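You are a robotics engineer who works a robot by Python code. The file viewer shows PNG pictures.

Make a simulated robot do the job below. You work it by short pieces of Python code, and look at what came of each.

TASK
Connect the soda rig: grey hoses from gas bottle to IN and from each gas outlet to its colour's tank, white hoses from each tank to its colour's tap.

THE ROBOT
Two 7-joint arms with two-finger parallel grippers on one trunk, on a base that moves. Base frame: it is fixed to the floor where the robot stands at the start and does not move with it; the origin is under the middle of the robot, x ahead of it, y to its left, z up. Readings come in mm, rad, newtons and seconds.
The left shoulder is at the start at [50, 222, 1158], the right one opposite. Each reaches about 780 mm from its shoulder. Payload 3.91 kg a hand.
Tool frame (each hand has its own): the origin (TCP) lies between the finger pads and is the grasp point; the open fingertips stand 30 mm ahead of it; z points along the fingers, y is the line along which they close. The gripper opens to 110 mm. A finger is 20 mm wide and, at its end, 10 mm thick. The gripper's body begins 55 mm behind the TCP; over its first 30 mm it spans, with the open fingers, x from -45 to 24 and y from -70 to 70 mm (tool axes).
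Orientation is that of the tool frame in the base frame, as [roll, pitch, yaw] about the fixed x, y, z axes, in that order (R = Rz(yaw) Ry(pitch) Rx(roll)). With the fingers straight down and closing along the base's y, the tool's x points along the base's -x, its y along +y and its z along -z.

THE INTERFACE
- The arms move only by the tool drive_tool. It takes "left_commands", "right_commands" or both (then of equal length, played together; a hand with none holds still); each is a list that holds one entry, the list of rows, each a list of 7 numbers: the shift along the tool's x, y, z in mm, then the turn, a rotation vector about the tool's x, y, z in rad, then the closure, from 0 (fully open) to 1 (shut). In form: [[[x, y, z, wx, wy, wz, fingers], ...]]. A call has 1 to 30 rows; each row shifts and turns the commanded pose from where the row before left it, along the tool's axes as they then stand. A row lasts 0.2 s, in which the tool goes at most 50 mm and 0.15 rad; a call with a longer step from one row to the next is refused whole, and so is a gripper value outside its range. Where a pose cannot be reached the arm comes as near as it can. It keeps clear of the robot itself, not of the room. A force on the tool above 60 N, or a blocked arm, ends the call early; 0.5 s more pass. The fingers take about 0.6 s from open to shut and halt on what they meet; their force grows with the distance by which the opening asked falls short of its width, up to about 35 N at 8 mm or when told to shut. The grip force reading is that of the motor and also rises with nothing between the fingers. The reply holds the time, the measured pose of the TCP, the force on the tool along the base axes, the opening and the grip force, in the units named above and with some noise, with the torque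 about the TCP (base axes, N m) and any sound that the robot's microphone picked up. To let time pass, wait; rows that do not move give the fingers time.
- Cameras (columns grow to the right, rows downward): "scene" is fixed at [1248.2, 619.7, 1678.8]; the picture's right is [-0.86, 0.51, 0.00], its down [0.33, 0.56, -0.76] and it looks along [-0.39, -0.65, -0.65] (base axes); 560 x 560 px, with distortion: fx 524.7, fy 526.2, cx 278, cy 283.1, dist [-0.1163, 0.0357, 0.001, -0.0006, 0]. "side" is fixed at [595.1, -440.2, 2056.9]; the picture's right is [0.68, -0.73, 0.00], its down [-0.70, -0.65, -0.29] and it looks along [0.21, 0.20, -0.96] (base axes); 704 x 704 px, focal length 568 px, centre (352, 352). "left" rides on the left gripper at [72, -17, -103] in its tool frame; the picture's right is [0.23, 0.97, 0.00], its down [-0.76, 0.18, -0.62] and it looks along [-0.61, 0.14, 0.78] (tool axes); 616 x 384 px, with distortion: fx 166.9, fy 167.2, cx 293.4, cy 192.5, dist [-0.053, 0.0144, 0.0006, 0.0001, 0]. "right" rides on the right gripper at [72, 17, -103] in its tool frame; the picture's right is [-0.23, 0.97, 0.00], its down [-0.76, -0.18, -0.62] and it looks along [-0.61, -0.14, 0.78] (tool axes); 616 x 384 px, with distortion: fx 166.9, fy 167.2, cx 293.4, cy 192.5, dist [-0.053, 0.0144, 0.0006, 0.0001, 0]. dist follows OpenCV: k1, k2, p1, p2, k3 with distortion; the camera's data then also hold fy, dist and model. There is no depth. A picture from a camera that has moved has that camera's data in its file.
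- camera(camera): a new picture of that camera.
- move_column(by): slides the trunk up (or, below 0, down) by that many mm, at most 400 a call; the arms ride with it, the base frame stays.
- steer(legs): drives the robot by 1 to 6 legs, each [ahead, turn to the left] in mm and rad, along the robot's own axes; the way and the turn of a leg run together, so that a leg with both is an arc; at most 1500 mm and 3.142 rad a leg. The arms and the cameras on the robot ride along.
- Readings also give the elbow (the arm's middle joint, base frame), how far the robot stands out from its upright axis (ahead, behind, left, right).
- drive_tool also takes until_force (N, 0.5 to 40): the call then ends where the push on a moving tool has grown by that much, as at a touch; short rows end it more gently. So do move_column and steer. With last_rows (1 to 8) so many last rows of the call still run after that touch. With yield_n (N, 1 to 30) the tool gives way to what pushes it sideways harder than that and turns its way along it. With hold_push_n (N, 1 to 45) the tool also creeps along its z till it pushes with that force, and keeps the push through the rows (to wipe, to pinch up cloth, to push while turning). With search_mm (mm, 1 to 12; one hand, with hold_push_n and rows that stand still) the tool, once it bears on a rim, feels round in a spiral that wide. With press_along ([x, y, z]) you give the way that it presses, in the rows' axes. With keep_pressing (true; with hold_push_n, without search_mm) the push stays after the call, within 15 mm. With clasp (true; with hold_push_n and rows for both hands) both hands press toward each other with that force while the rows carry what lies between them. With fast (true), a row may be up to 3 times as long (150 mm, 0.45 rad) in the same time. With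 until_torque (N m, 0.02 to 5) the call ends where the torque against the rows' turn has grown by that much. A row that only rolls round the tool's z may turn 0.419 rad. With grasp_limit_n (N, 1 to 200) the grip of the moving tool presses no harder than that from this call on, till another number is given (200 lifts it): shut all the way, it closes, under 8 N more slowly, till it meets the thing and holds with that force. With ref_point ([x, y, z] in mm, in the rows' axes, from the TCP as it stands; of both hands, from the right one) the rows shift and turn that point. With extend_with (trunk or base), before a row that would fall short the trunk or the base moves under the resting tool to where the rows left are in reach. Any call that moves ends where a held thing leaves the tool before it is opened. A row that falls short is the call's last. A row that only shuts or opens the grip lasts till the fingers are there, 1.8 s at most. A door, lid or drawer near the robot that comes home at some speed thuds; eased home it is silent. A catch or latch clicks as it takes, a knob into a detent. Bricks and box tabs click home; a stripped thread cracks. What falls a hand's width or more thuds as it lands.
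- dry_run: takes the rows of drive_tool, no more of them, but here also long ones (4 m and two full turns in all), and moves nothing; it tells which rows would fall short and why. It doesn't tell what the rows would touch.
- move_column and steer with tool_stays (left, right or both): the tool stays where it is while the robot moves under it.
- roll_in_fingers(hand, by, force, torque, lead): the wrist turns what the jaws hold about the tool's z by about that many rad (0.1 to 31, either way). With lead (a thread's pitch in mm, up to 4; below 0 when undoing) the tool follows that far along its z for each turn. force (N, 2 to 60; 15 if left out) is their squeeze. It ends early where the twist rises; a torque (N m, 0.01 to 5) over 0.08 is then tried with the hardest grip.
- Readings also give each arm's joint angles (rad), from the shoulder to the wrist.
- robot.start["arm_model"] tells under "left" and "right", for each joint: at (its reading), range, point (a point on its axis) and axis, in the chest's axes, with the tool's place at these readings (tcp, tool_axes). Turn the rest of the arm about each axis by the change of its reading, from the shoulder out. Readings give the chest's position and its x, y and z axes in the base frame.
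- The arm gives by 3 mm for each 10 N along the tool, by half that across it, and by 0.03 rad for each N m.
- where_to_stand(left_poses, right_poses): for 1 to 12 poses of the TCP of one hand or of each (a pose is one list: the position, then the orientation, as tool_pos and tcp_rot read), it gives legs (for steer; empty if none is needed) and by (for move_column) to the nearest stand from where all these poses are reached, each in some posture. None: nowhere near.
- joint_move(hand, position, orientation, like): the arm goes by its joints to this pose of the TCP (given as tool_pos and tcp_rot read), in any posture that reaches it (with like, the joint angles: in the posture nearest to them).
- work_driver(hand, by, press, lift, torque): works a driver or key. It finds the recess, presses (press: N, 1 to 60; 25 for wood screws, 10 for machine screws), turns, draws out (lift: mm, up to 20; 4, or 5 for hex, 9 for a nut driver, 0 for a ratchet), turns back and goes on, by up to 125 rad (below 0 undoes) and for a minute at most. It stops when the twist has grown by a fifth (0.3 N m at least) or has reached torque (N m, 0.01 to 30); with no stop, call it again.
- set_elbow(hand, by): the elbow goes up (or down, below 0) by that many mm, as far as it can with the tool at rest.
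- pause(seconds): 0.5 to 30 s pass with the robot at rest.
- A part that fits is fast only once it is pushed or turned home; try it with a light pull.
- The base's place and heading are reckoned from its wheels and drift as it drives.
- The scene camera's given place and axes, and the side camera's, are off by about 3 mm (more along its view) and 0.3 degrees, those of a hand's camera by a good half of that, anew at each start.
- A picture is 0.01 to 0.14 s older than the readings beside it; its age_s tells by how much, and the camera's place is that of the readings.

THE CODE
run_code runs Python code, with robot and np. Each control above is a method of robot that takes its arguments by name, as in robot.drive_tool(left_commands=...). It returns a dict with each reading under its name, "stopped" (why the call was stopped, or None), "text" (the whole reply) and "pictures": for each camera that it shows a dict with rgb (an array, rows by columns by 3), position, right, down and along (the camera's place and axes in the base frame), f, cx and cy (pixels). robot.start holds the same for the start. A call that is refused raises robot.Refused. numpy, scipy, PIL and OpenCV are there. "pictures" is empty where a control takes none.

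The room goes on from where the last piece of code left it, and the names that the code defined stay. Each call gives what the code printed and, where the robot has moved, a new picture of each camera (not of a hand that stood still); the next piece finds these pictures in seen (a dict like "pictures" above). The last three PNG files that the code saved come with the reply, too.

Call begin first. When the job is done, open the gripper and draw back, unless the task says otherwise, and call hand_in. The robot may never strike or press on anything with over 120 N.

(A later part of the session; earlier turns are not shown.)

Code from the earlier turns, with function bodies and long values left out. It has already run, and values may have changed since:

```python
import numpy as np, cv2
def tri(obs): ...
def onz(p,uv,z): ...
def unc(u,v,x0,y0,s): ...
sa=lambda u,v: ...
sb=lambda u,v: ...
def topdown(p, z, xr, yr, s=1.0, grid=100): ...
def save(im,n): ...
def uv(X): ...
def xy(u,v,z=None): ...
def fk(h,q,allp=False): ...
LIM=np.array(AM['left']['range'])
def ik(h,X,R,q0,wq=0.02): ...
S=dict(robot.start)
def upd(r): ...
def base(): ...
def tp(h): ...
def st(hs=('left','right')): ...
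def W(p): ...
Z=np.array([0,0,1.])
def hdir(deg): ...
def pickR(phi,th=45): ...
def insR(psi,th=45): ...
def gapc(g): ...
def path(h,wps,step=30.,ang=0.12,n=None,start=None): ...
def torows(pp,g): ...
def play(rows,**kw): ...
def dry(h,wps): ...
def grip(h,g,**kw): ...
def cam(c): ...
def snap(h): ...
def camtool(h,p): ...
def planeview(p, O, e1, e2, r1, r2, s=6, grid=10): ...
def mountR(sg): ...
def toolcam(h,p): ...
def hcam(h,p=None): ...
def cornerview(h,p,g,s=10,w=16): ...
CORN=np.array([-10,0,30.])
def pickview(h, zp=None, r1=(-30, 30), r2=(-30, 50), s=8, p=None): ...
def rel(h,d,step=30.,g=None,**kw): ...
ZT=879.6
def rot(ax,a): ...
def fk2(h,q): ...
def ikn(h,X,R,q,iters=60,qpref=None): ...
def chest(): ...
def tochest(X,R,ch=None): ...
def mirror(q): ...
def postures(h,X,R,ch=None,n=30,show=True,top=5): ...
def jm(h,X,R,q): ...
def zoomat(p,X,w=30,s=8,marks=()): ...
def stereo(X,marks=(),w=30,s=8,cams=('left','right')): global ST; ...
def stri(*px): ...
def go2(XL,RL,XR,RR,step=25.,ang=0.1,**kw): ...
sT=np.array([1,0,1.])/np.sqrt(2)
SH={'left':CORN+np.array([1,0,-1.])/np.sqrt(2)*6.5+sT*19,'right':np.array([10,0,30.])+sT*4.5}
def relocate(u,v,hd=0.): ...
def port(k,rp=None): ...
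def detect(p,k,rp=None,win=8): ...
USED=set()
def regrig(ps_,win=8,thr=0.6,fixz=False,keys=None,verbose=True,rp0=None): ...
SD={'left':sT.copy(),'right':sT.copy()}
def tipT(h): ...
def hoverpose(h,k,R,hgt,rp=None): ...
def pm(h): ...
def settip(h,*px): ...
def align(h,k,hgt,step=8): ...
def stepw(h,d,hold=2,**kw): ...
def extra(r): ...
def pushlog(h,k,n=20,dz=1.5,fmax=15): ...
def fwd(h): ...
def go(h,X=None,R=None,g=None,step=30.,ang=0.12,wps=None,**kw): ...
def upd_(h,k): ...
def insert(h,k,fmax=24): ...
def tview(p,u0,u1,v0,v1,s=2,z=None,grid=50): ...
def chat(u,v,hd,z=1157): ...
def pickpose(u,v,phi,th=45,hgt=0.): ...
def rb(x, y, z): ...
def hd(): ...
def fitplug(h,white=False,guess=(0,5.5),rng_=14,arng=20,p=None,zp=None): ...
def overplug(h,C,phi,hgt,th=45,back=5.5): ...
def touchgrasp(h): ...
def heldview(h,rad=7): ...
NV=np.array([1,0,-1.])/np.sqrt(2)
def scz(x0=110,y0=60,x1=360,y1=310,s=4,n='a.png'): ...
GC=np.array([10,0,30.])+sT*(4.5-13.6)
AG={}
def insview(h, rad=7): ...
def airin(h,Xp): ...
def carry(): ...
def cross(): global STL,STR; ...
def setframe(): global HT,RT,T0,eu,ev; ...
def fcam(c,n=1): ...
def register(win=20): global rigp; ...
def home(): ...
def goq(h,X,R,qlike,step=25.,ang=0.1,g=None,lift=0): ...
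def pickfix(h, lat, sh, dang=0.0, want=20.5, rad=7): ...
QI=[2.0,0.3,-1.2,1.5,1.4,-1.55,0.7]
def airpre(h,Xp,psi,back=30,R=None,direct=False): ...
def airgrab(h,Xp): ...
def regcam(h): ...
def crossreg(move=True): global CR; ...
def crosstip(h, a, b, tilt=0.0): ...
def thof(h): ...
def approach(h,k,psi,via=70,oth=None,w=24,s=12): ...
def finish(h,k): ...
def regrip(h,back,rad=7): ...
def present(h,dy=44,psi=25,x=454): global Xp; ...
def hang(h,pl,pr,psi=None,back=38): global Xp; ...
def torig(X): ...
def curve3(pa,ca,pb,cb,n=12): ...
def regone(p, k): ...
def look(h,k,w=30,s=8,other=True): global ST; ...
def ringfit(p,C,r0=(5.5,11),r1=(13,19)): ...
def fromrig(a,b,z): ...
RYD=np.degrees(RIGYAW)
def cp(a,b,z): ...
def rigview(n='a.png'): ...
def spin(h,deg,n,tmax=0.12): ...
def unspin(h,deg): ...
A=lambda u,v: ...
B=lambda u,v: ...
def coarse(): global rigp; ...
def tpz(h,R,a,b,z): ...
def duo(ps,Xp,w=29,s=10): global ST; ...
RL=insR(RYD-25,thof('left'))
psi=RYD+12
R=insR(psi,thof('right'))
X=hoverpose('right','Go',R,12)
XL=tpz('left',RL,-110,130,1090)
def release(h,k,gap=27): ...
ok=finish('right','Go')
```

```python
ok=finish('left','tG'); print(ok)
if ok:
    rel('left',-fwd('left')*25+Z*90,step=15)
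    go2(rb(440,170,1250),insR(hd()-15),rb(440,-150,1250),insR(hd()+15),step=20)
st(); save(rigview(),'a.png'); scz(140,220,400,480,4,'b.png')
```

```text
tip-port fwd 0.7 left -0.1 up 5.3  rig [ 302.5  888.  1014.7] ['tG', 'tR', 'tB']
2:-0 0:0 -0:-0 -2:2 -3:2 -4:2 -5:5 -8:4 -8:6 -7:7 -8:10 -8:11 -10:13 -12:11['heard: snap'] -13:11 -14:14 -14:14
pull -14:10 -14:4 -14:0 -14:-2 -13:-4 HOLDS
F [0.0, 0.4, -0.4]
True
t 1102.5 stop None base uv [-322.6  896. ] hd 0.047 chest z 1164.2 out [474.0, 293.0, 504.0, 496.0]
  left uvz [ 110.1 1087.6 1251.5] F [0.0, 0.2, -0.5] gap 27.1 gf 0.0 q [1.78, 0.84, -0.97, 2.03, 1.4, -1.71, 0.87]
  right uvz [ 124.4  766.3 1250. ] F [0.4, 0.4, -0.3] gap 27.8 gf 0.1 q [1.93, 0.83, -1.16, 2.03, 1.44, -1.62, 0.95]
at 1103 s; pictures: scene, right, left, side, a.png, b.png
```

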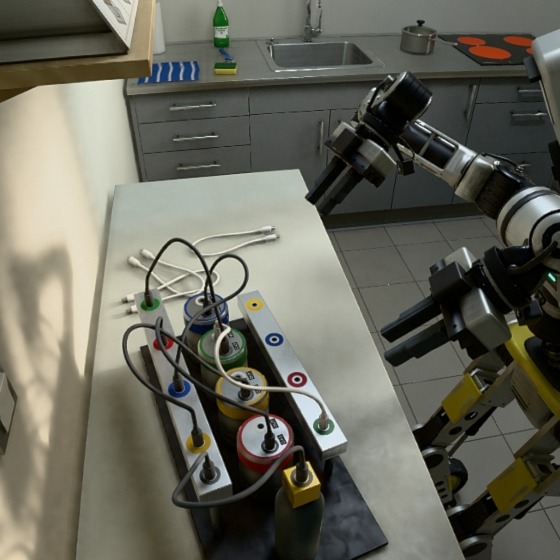

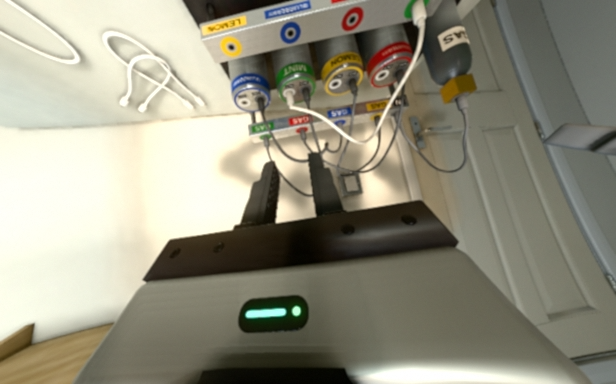

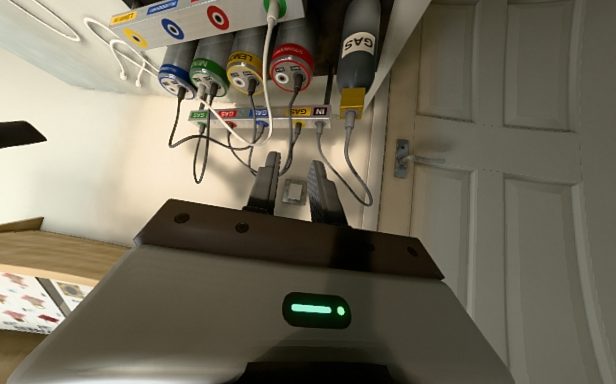

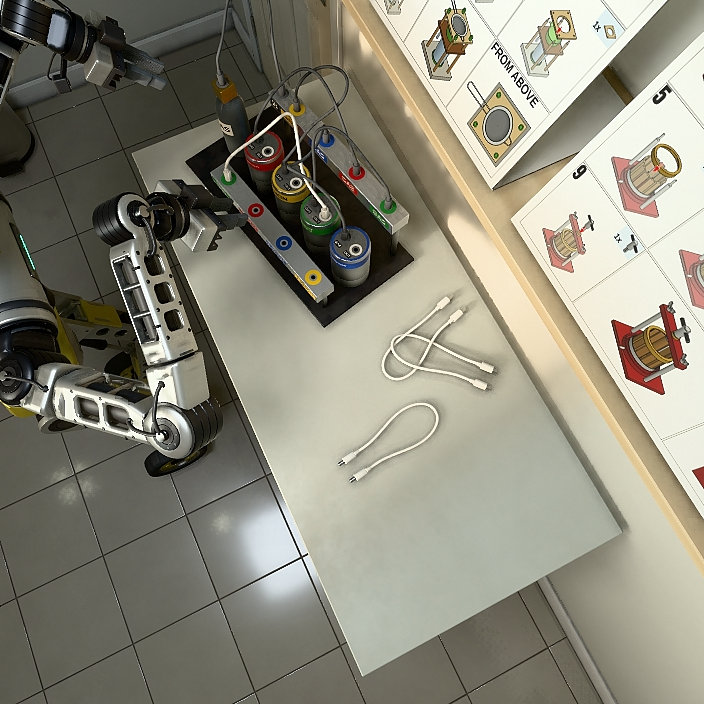

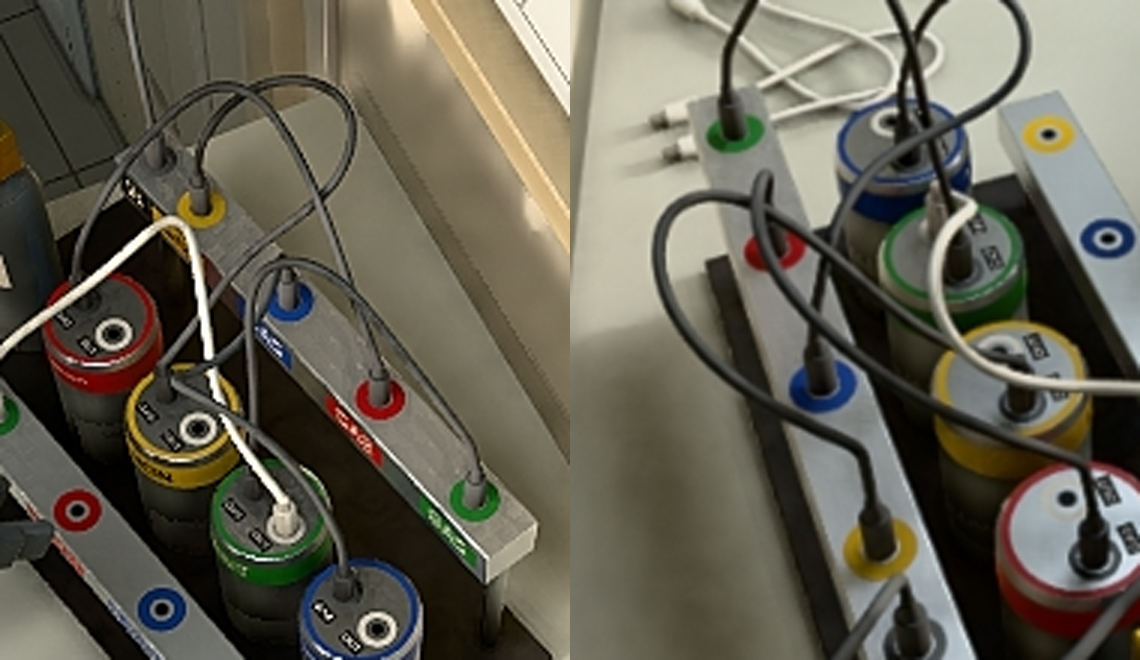

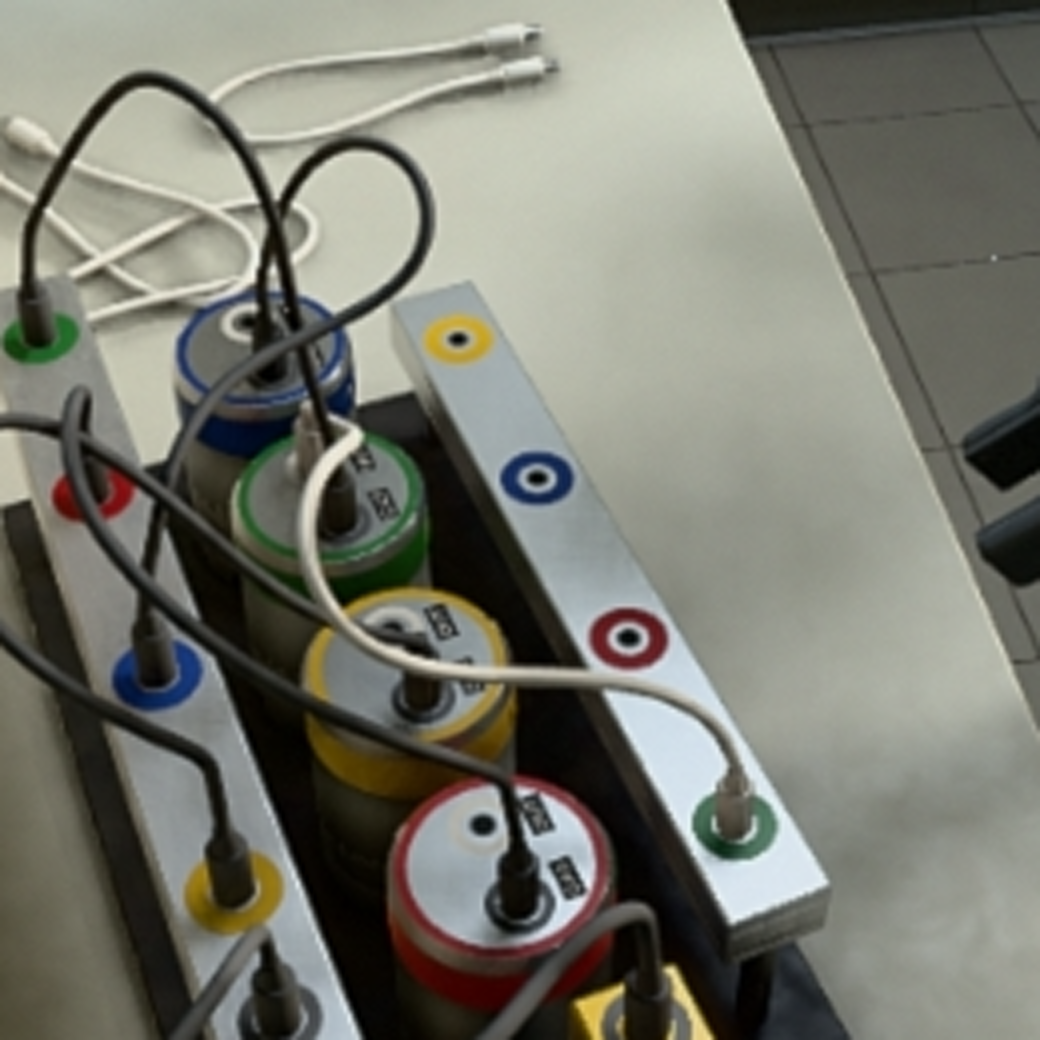

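```python
pd=fcam('side',2); ps=fcam('scene',2)
ca=(np.array([(283,503),(255,465),(225,420),(210,360),(198,280),(188,232),(170,220),(140,240),(90,280),(40,318),(5,350),(-5,375)])+.5)/3-.5+[230,40]
cb=(np.array([(308,410),(335,420),(355,435),(325,465),(305,520),(318,590),(370,645),(450,672),(560,678),(660,688),(715,720),(735,770)])+.5)/4-.5+[140,220]
_=curve3(pd,ca,ps,cb,12)
relocate(-322,369,np.radians(-55)); st()
X,R=pickpose(152,369,-175,hgt=25)
postures('left',X,R,top=3)
```

```text
ab z [  -0.3  -67.8 1049.9] e 0.0
  ab z [   1.5  -32.9 1054. ] e 0.2
  ab z [  -2.9  -12.  1082.4] e 0.0
  ab z [  24.9   43.4 1049.5] e 0.1
  ab z [  32.6   59.7 1079.3] e 0.1
  ab z [  39.    68.1 1116.9] e 0.0
  ab z [  43.4   87.  1140.5] e 0.0
  ab z [  26.7  116.2 1111.9] e 0.2
  ab z [  -2.8  124.4 1095.1] e 0.1
  ab z [ -34.1  129.9 1084.6] e 0.3
  ab z [ -65.6  136.  1071.6] e 0.1
  ab z [ -91.1  140.8 1042.3] e 0.0
t 1111.3 stop None base uv [-321.1  374.4] hd -0.965 chest z 1163.7 out [474.0, 293.0, 504.0, 496.0]
  left uvz [  68.8  106.4 1251.4] F [-1.1, -0.6, -0.2] gap 27.1 gf 0.0 q [1.78, 0.84, -0.97, 2.03, 1.4, -1.71, 0.87]
  right uvz [-194.7  -75.2 1250. ] F [0.5, 0.0, 0.5] gap 27.8 gf 0.0 q [1.93, 0.82, -1.16, 2.03, 1.44, -1.62, 0.95]
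  marg 0.34 [0.85, 1.55, -1.15, 1.6, -0.91, 1.66, -2.11] elbow [ 144.8  606.5 1152.8]
  marg 0.34 [0.83, 1.55, -1.13, 1.6, -0.91, 1.66, -2.11] elbow [ 144.8  606.5 1152.7]
  marg 0.35 [0.96, 1.55, -1.27, 1.6, -0.91, 1.66, -2.11] elbow [ 145.   606.2 1153.6]
at 1111 s; pictures: scene, right, left, side
```

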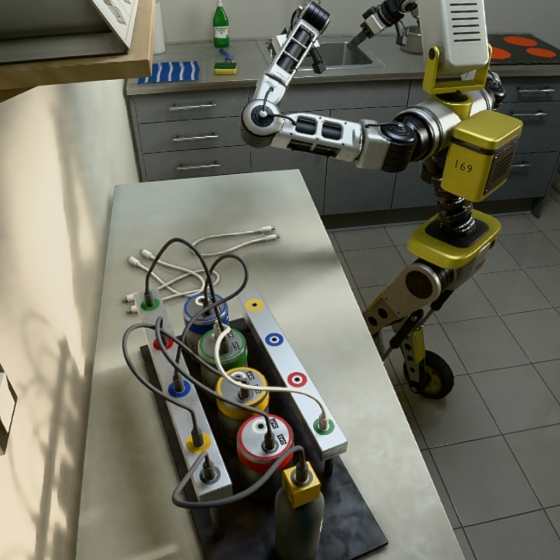

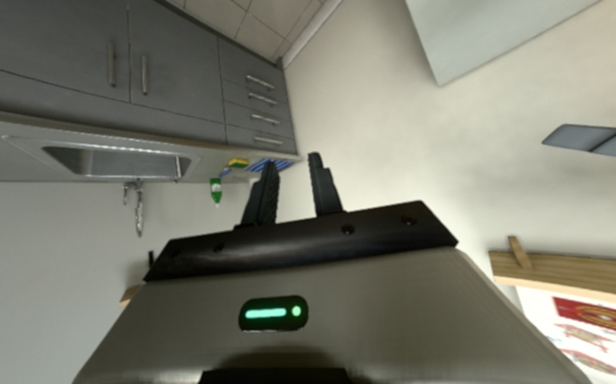

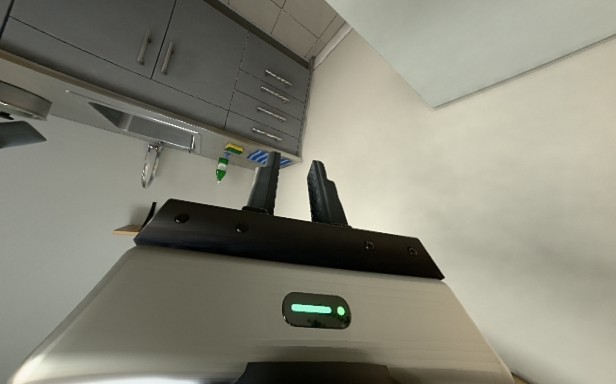

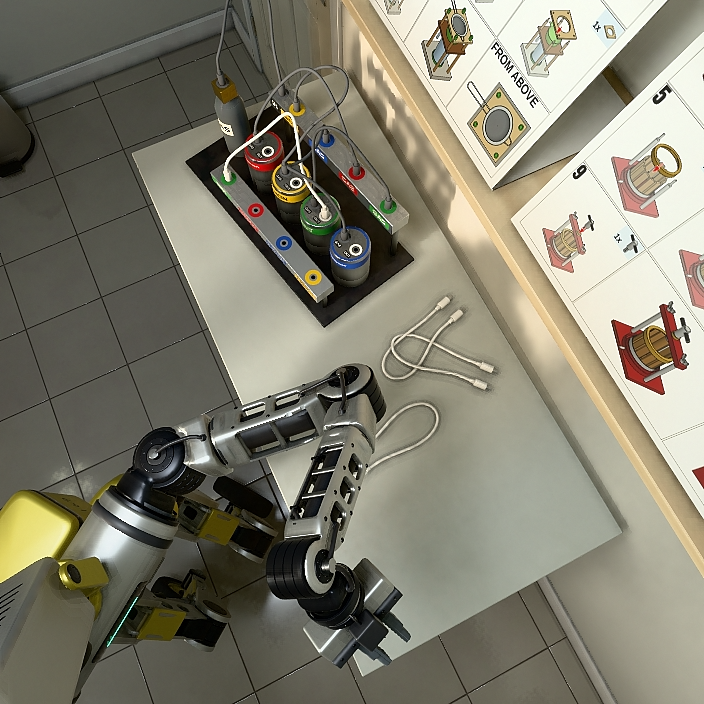

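```python
def bestq(h,X,R,ch,q0s):
    Xc,Rc=tochest(X,R,ch); out=[]
    for q0 in q0s:
        q,e=ikn(h,Xc,Rc,np.array(q0,float),60)
        if e<1.5: out.append((np.minimum(q-LIM[:,0],LIM[:,1]-q).min(),q,ch[0]+ch[1]@fk2(h,q)[2][3]))
    return max(out,key=lambda a:a[0]) if out else None
q0s=[[1.3,0.9,-1.5,1.4,2.2,-1.6,1.1],[1.6,0.6,-2.0,1.2,2.4,-1.5,0.9],[1.5,1.1,-1.9,1.5,2.4,-1.5,1.0]]
for v in (420,470,520):
  for hh in (-45,-55,-65):
    o=bestq('left',X,R,chat(-322,v,hh),q0s)
    print(v,hh,None if o is None else (round(o[0],2),np.round(o[1],2).tolist(),uv(o[2])))
```

```text
420 -45 (np.float64(0.43), [1.71, 1.08, -2.08, 1.41, 2.41, -1.57, 1.03], array([ 160.5,  610.3, 1169.3]))
420 -55 (np.float64(0.42), [1.79, 1.4, -2.13, 1.56, 2.33, -1.58, 1.07], array([ 165.8,  616.8, 1161.6]))
420 -65 (np.float64(0.42), [1.19, 1.71, -1.54, 1.67, 2.3, -1.59, 1.05], array([ 161.6,  612.5, 1165.7]))
470 -45 (np.float64(0.41), [1.57, 0.95, -1.89, 1.3, 2.38, -1.6, 1.1], array([ 167.2,  621.5, 1151.2]))
470 -55 (np.float64(0.46), [1.74, 1.24, -2.1, 1.47, 2.4, -1.53, 1.1], array([ 179.5,  622.5, 1166.4]))
470 -65 (np.float64(0.43), [1.22, 1.57, -1.52, 1.6, 2.3, -1.58, 1.14], array([ 178.2,  627.5, 1151.3]))
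520 -45 (np.float64(0.4), [1.55, 0.79, -1.87, 1.14, 2.42, -1.61, 1.11], array([ 168. ,  623.3, 1147.2]))
520 -55 (np.float64(0.46), [1.58, 1.11, -1.9, 1.35, 2.39, -1.55, 1.15], array([ 186. ,  631. , 1152.5]))
520 -65 (np.float64(0.47), [1.61, 1.42, -1.91, 1.51, 2.35, -1.54, 1.17], array([ 191.6,  633.6, 1152.7]))
at 1111 s; pictures: none, as the robot has not moved
```

```python
r=upd(robot.steer(legs=[[0,float(np.radians(-35))],[-75,0],[0,float(np.radians(45))]])); st()
X,R=pickpose(152,369,-175,hgt=25)
goq('left',X+Z*130,R,[1.75,1.0,-2.0,1.4,2.4,-1.7,1.1],g=gapc(34),step=20,ang=0.08); st(['left'])
go('left',X,R); st(['left'])
save(pickview('left',zp=ZT+7,r1=(-50,50),r2=(-35,60),s=6),'a.png')
```

```text
t 1116.3 stop None base uv [-321.1  444.4] hd -0.781 chest z 1164.1 out [474.0, 293.0, 505.0, 496.0]
  left uvz [ 110.1  253.3 1251.1] F [0.1, 0.2, -0.1] gap 27.1 gf 0.2 q [1.78, 0.84, -0.96, 2.03, 1.4, -1.71, 0.87]
  right uvz [-117.5   29.  1250.9] F [-0.4, -0.1, -0.1] gap 27.8 gf 0.0 q [1.92, 0.82, -1.15, 2.03, 1.44, -1.62, 0.95]
t 1121.8 stop None base uv [-321.1  444.4] hd -0.781 chest z 1159.6 out [542.0, 293.0, 533.0, 495.0]
  left uvz [ 170.8  371.9 1062.9] F [0.5, -0.3, -1.0] gap 33.9 gf 0.0 q [1.58, 1.07, -1.46, 1.4, 2.33, -1.92, 1.39]
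t 1123.2 stop None base uv [-321.1  444.4] hd -0.781 chest z 1156.9 out [539.0, 293.0, 526.0, 494.0]
  left uvz [172.7 371.  933.7] F [0.4, -0.6, -0.4] gap 33.9 gf 0.0 q [1.36, 1.04, -1.57, 1.35, 2.23, -1.7, 1.16]
at 1123 s; pictures: scene, right, left, side, a.png
```

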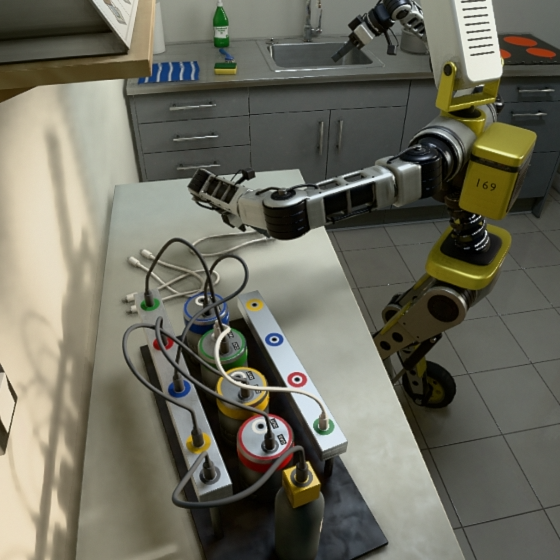

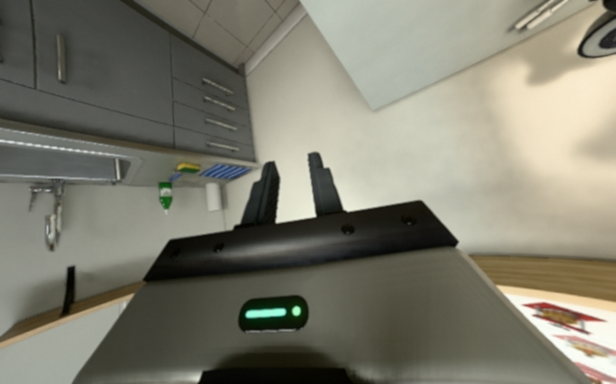

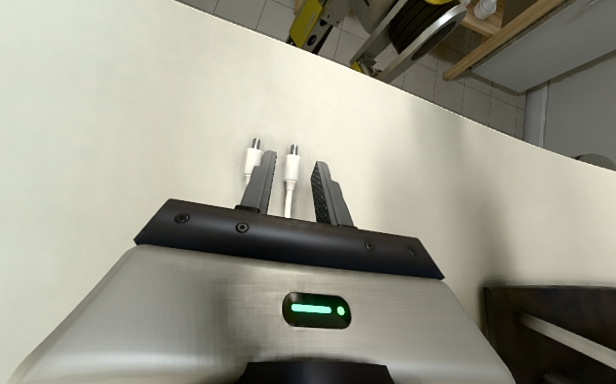

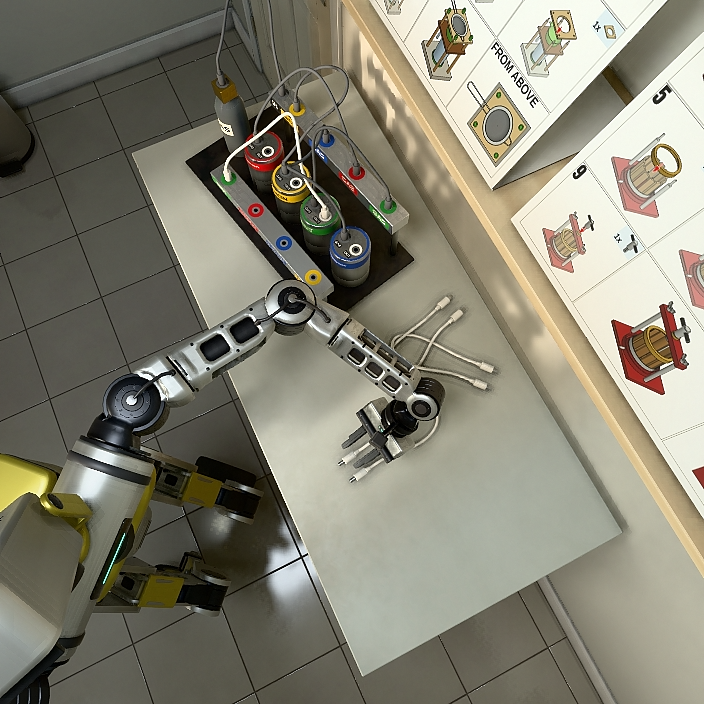

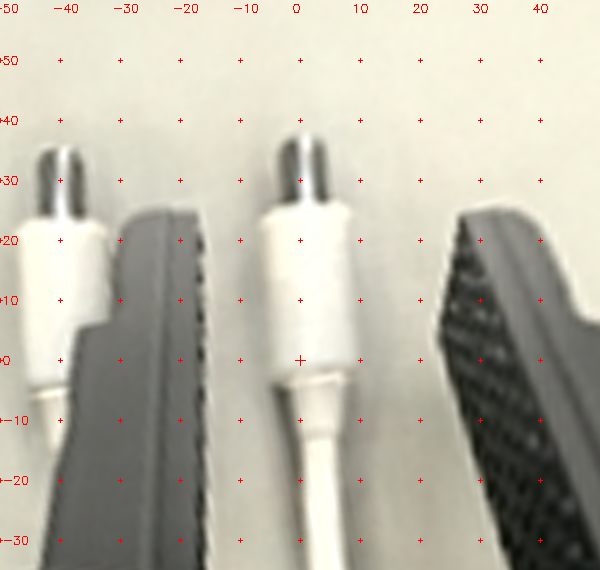

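```python
pickfix('left',0.9,26.2,3,want=21.3,rad=7); st(['left'])
```

```text
touch corner z 880.8 [-0.1, -0.8, 0.5]
gap 13.5 [-0.1, -0.7, 0.1]
t 1129.5 stop None base uv [-321.1  444.4] hd -0.781 chest z 1156.9 out [528.0, 293.0, 533.0, 494.0]
  left uvz [167.1 372.6 938.6] F [-0.2, -0.1, -0.1] gap 13.5 gf 34.4 q [1.35, 1.08, -1.54, 1.41, 2.24, -1.66, 1.23]
at 1130 s; pictures: scene, left, side, a.png
```

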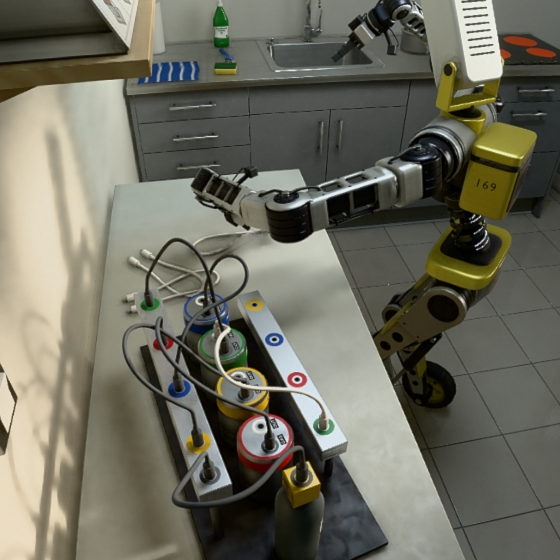

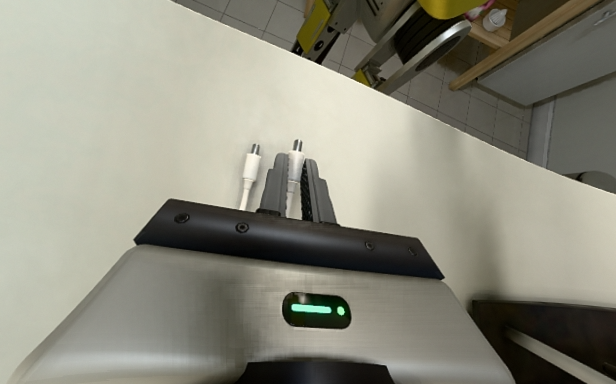

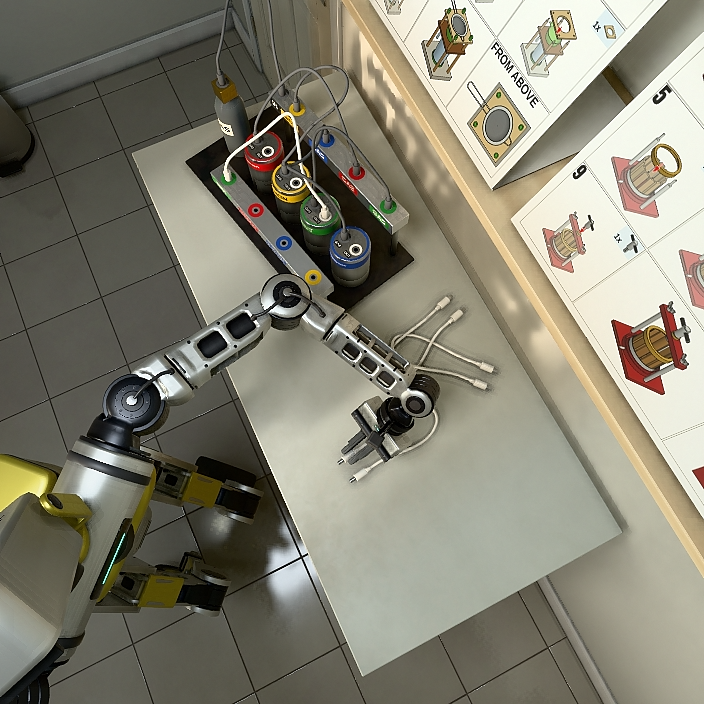

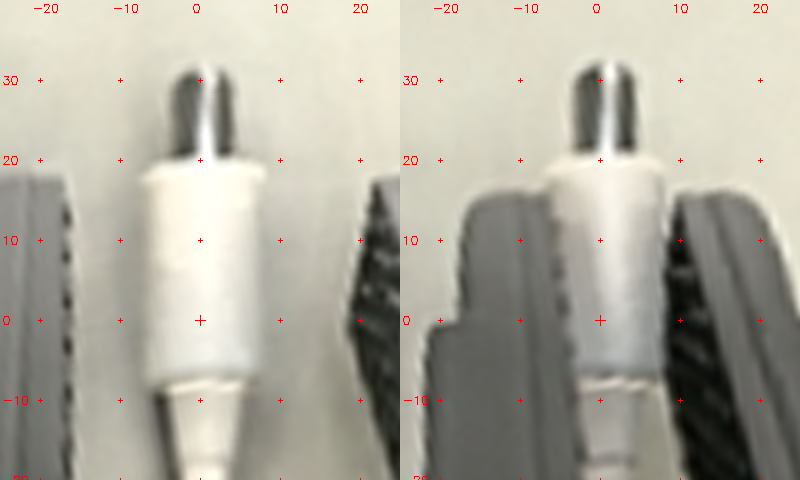

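```python
SH['left']=CORN+NV*6.5+sT*(20.8-1.8); SD['left']=sT.copy()
X,R=tp('left')
go('left',W([190,360,1030]),R,step=12)
goq('left',W([190,300,1250]),insR(hd()-25),QI,step=12,ang=0.06); st(['left'])
go('left',rb(450,50,1385),insR(hd()-25),step=10)
go('right',rb(430,-140,1080),insR(hd()+30),g=gapc(50),step=15)
upd(robot.pause(seconds=14)); st()
scz(170,0,420,250,3,'a.png')
```

```text
t 1140.4 stop None base uv [-321.1  444.4] hd -0.781 chest z 1162.0 out [497.0, 293.0, 552.0, 495.0]
  left uvz [ 189.5  300.1 1251.6] F [0.5, -0.3, -0.4] gap 13.6 gf 34.6 q [1.84, 1.13, -1.1, 1.87, 1.63, -1.48, 0.37]
t 1163.0 stop None base uv [-321.1  444.4] hd -0.781 chest z 1153.7 out [483.0, 293.0, 394.0, 531.0]
  left uvz [  34.6  163.6 1386.9] F [0.6, 0.0, -0.3] gap 13.5 gf 34.8 q [2.24, 0.4, -1.18, 1.4, 1.61, -1.66, 0.68]
  right uvz [-113.7   42.2 1079.6] F [0.5, -0.4, 0.4] gap 49.8 gf 0.0 q [1.55, 1.04, -1.3, 2.31, 1.18, -1.2, 0.81]
at 1163 s; pictures: scene, right, left, side, a.png
```

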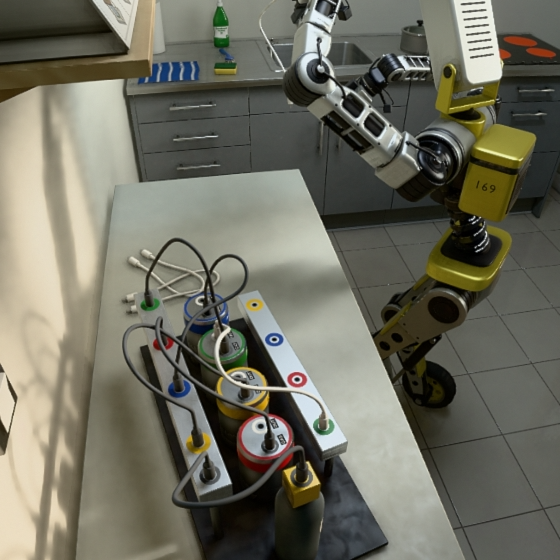

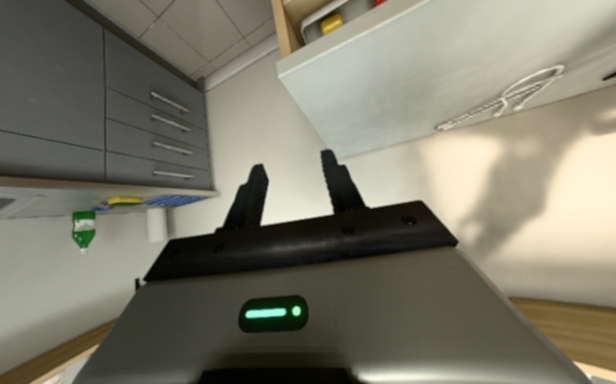

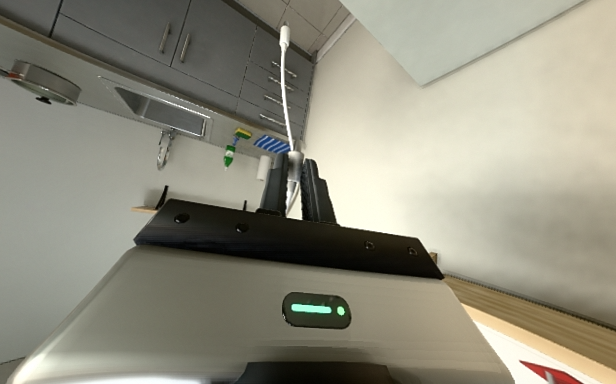

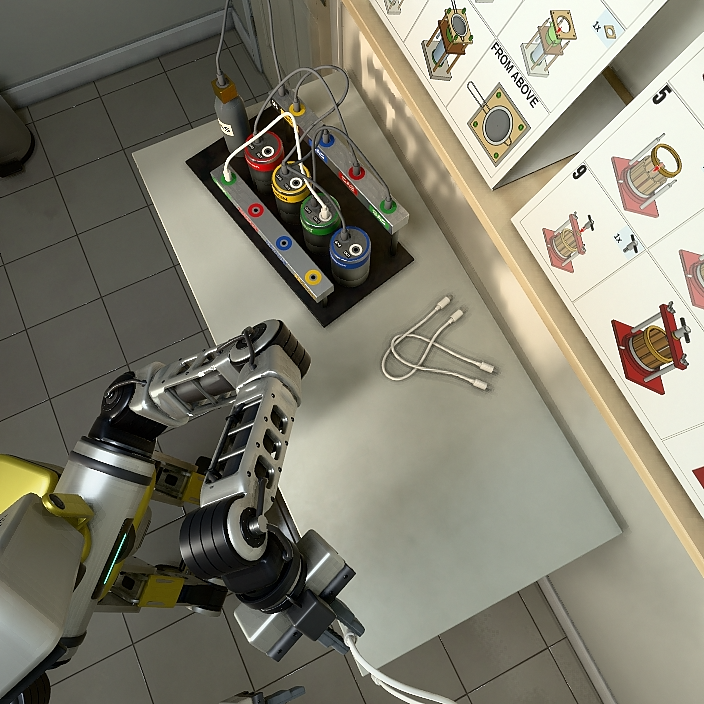

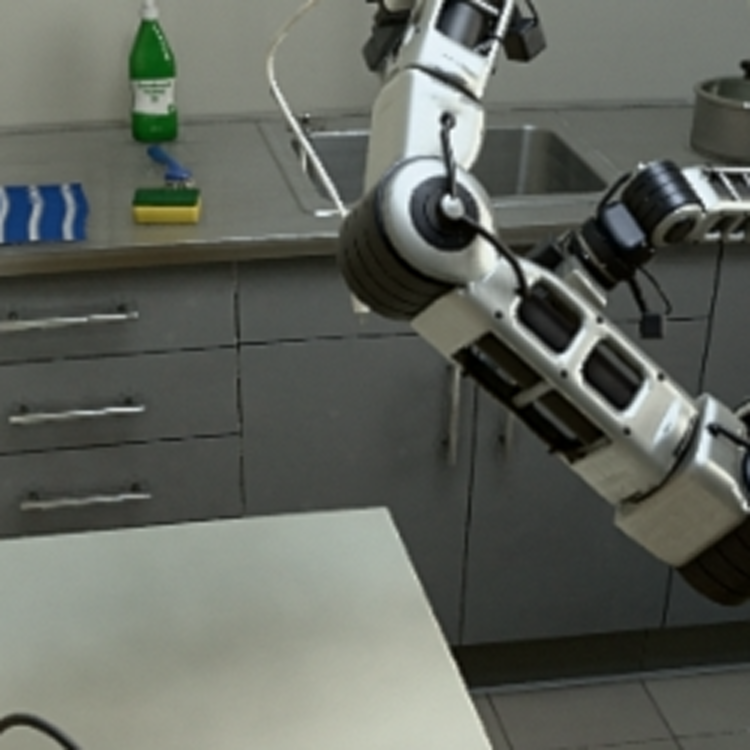

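```python
Xp,e=tri([(hcam('left'),(285,36)),(fcam('scene',1),(289.5,99))]); print(uv(Xp),e)
psi=hd()+25; R=insR(psi); AG['right']=R; Xg=Xp-R@GC
go('right',wps=[(Xg-hdir(psi)*110,R),(Xg-hdir(psi)*55,R)],step=15); upd(robot.pause(seconds=1))
save(duo([hcam('left'),hcam('right')],Xp),'a.png'); st()
```

```text
[  37.7   40.5 1123.5] [np.float64(0.8059769843632139), np.float64(0.8059769843629758)]
t 1166.4 stop None base uv [-321.1  444.4] hd -0.781 chest z 1153.4 out [519.0, 293.0, 394.0, 452.0]
  left uvz [  34.8  163.6 1386.7] F [-0.6, -0.4, -0.5] gap 13.5 gf 35.2 q [2.24, 0.4, -1.18, 1.4, 1.61, -1.66, 0.68]
  right uvz [ -26.2   64.5 1142.6] F [0.5, -0.8, -0.1] gap 49.8 gf 0.1 q [1.72, 0.65, -1.3, 2.01, 1.2, -1.38, 0.94]
at 1166 s; pictures: scene, right, side, a.png
```

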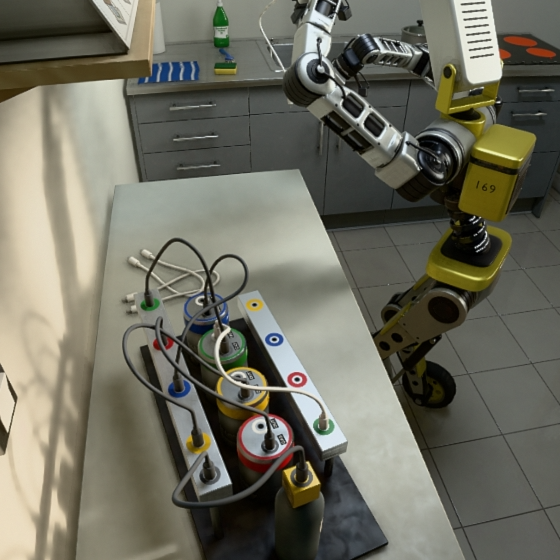

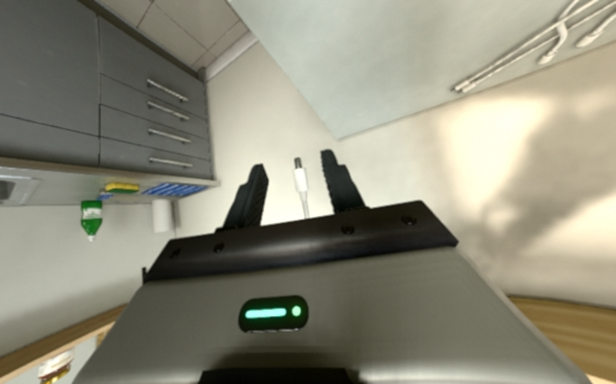

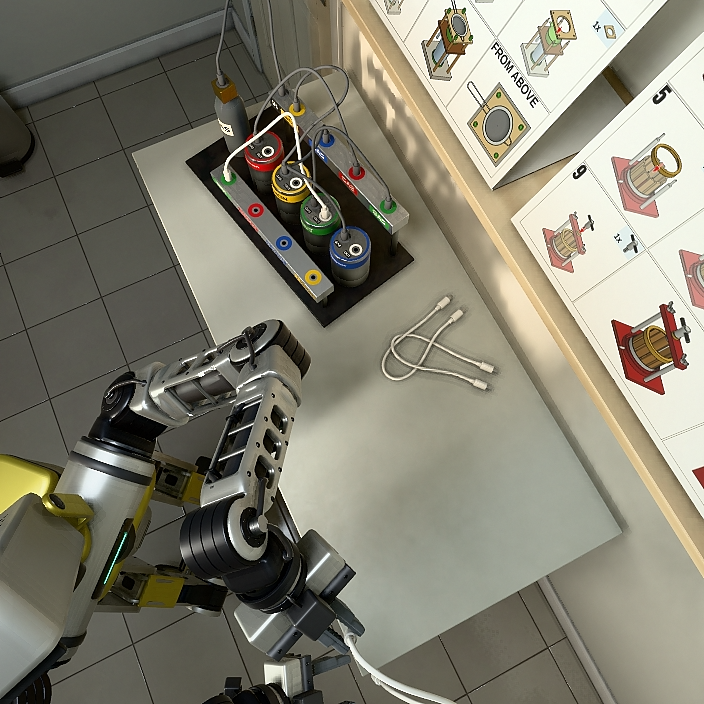

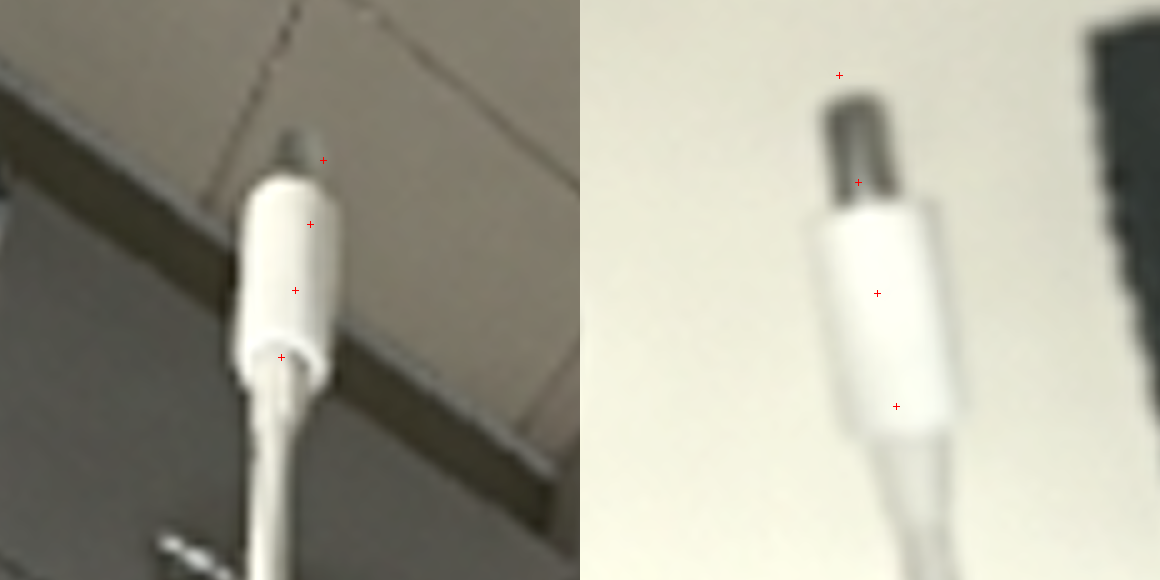

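```python
Xs,e1=stri((293,205),(872,209)); Xb,e3=stri((283,372),(905,432)); Xt,e2=stri((297,135),(850,95))
ax=(Xs-Xb); print(np.linalg.norm(ax),np.round([e1,e2,e3],1)); ax=(Xt-Xb)/np.linalg.norm(Xt-Xb)
hh=hdir(psi); print('axis fwd %.2f left %.2f'%(ax@hh,ax@np.cross(Z,hh)), uv((Xs+Xb)/2))
```

```text
26.3096955979124 [[0.6 0.6]
 [0.3 0.3]
 [0.1 0.1]]
axis fwd -0.20 left 0.03 [  35.7   42.7 1127.3]
at 1166 s; pictures: none, as the robot has not moved
```

```python
Xp=(Xs+Xb)/2; R=insR(psi,56); AG['right']=R
go('right',Xp-R@GC-hdir(psi)*40,R,step=10)
airgrab('right',Xp); st()
```

```text
gap 12.7
t 1170.4 stop None base uv [-321.1  444.4] hd -0.781 chest z 1153.4 out [558.0, 293.0, 394.0, 396.0]
  left uvz [  34.8  163.6 1386.7] F [0.5, 0.0, 0.7] gap 13.5 gf 34.9 q [2.24, 0.4, -1.18, 1.4, 1.61, -1.66, 0.68]
  right uvz [  25.7   46.2 1149.8] F [-0.3, 0.1, -0.7] gap 12.7 gf 35.1 q [1.76, 0.44, -1.31, 1.61, 1.35, -1.46, 0.74]
at 1170 s; pictures: scene, right, side, b.png
```

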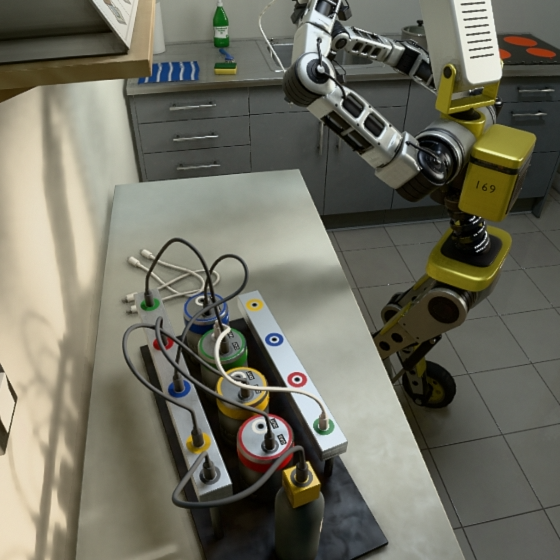

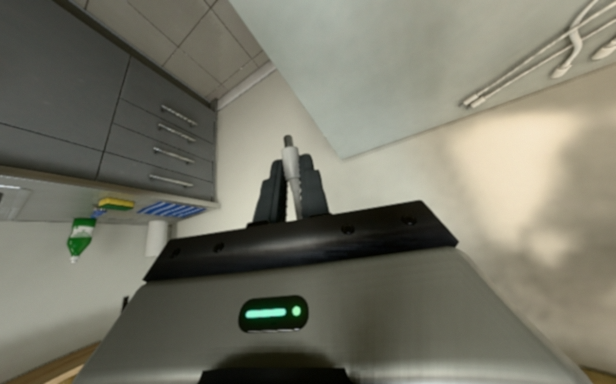

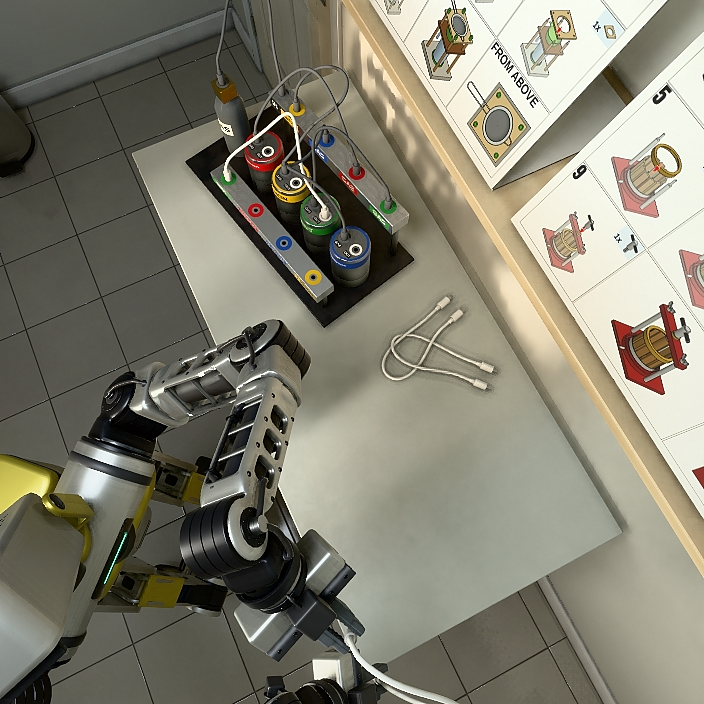

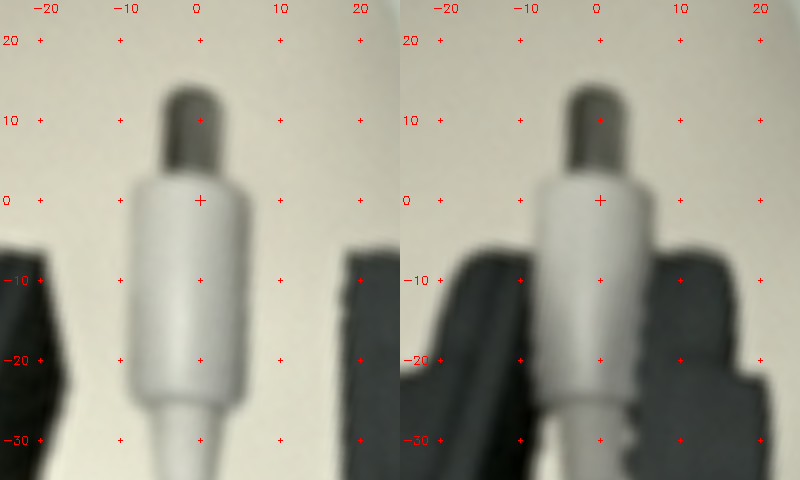

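```python
SH['right']=SH['right']+sT*2.3
go2(rb(450,80,1260),insR(hd()-30),rb(450,-80,1260),insR(hd()+30),step=15)
relocate(-318,880)
go2(rb(440,70,1220),insR(hd()-38),rb(440,-70,1220),insR(hd()+38),step=15)
coarse(); register(10); crossreg(False); st()
```

```text
coarse 12
rig moved in odometry by [-13.6  -0.7] -0.2 z 1015.6
base [-318.3  874.9] -0.2
t 1186.0 stop None base uv [-318.3  874.9] hd -0.004 chest z 1153.2 out [473.0, 293.0, 472.0, 469.0]
  left uvz [ 122.2  942.6 1221.8] F [0.5, 0.0, -0.2] gap 13.5 gf 34.9 q [1.87, 0.72, -1.19, 1.98, 1.54, -1.38, 0.67]
  right uvz [ 121.2  801.4 1221.5] F [-0.3, 0.0, -0.4] gap 12.7 gf 34.7 q [1.8, 0.7, -1.1, 1.97, 1.51, -1.45, 0.67]
at 1186 s; pictures: scene, right, left, side, a.png
```

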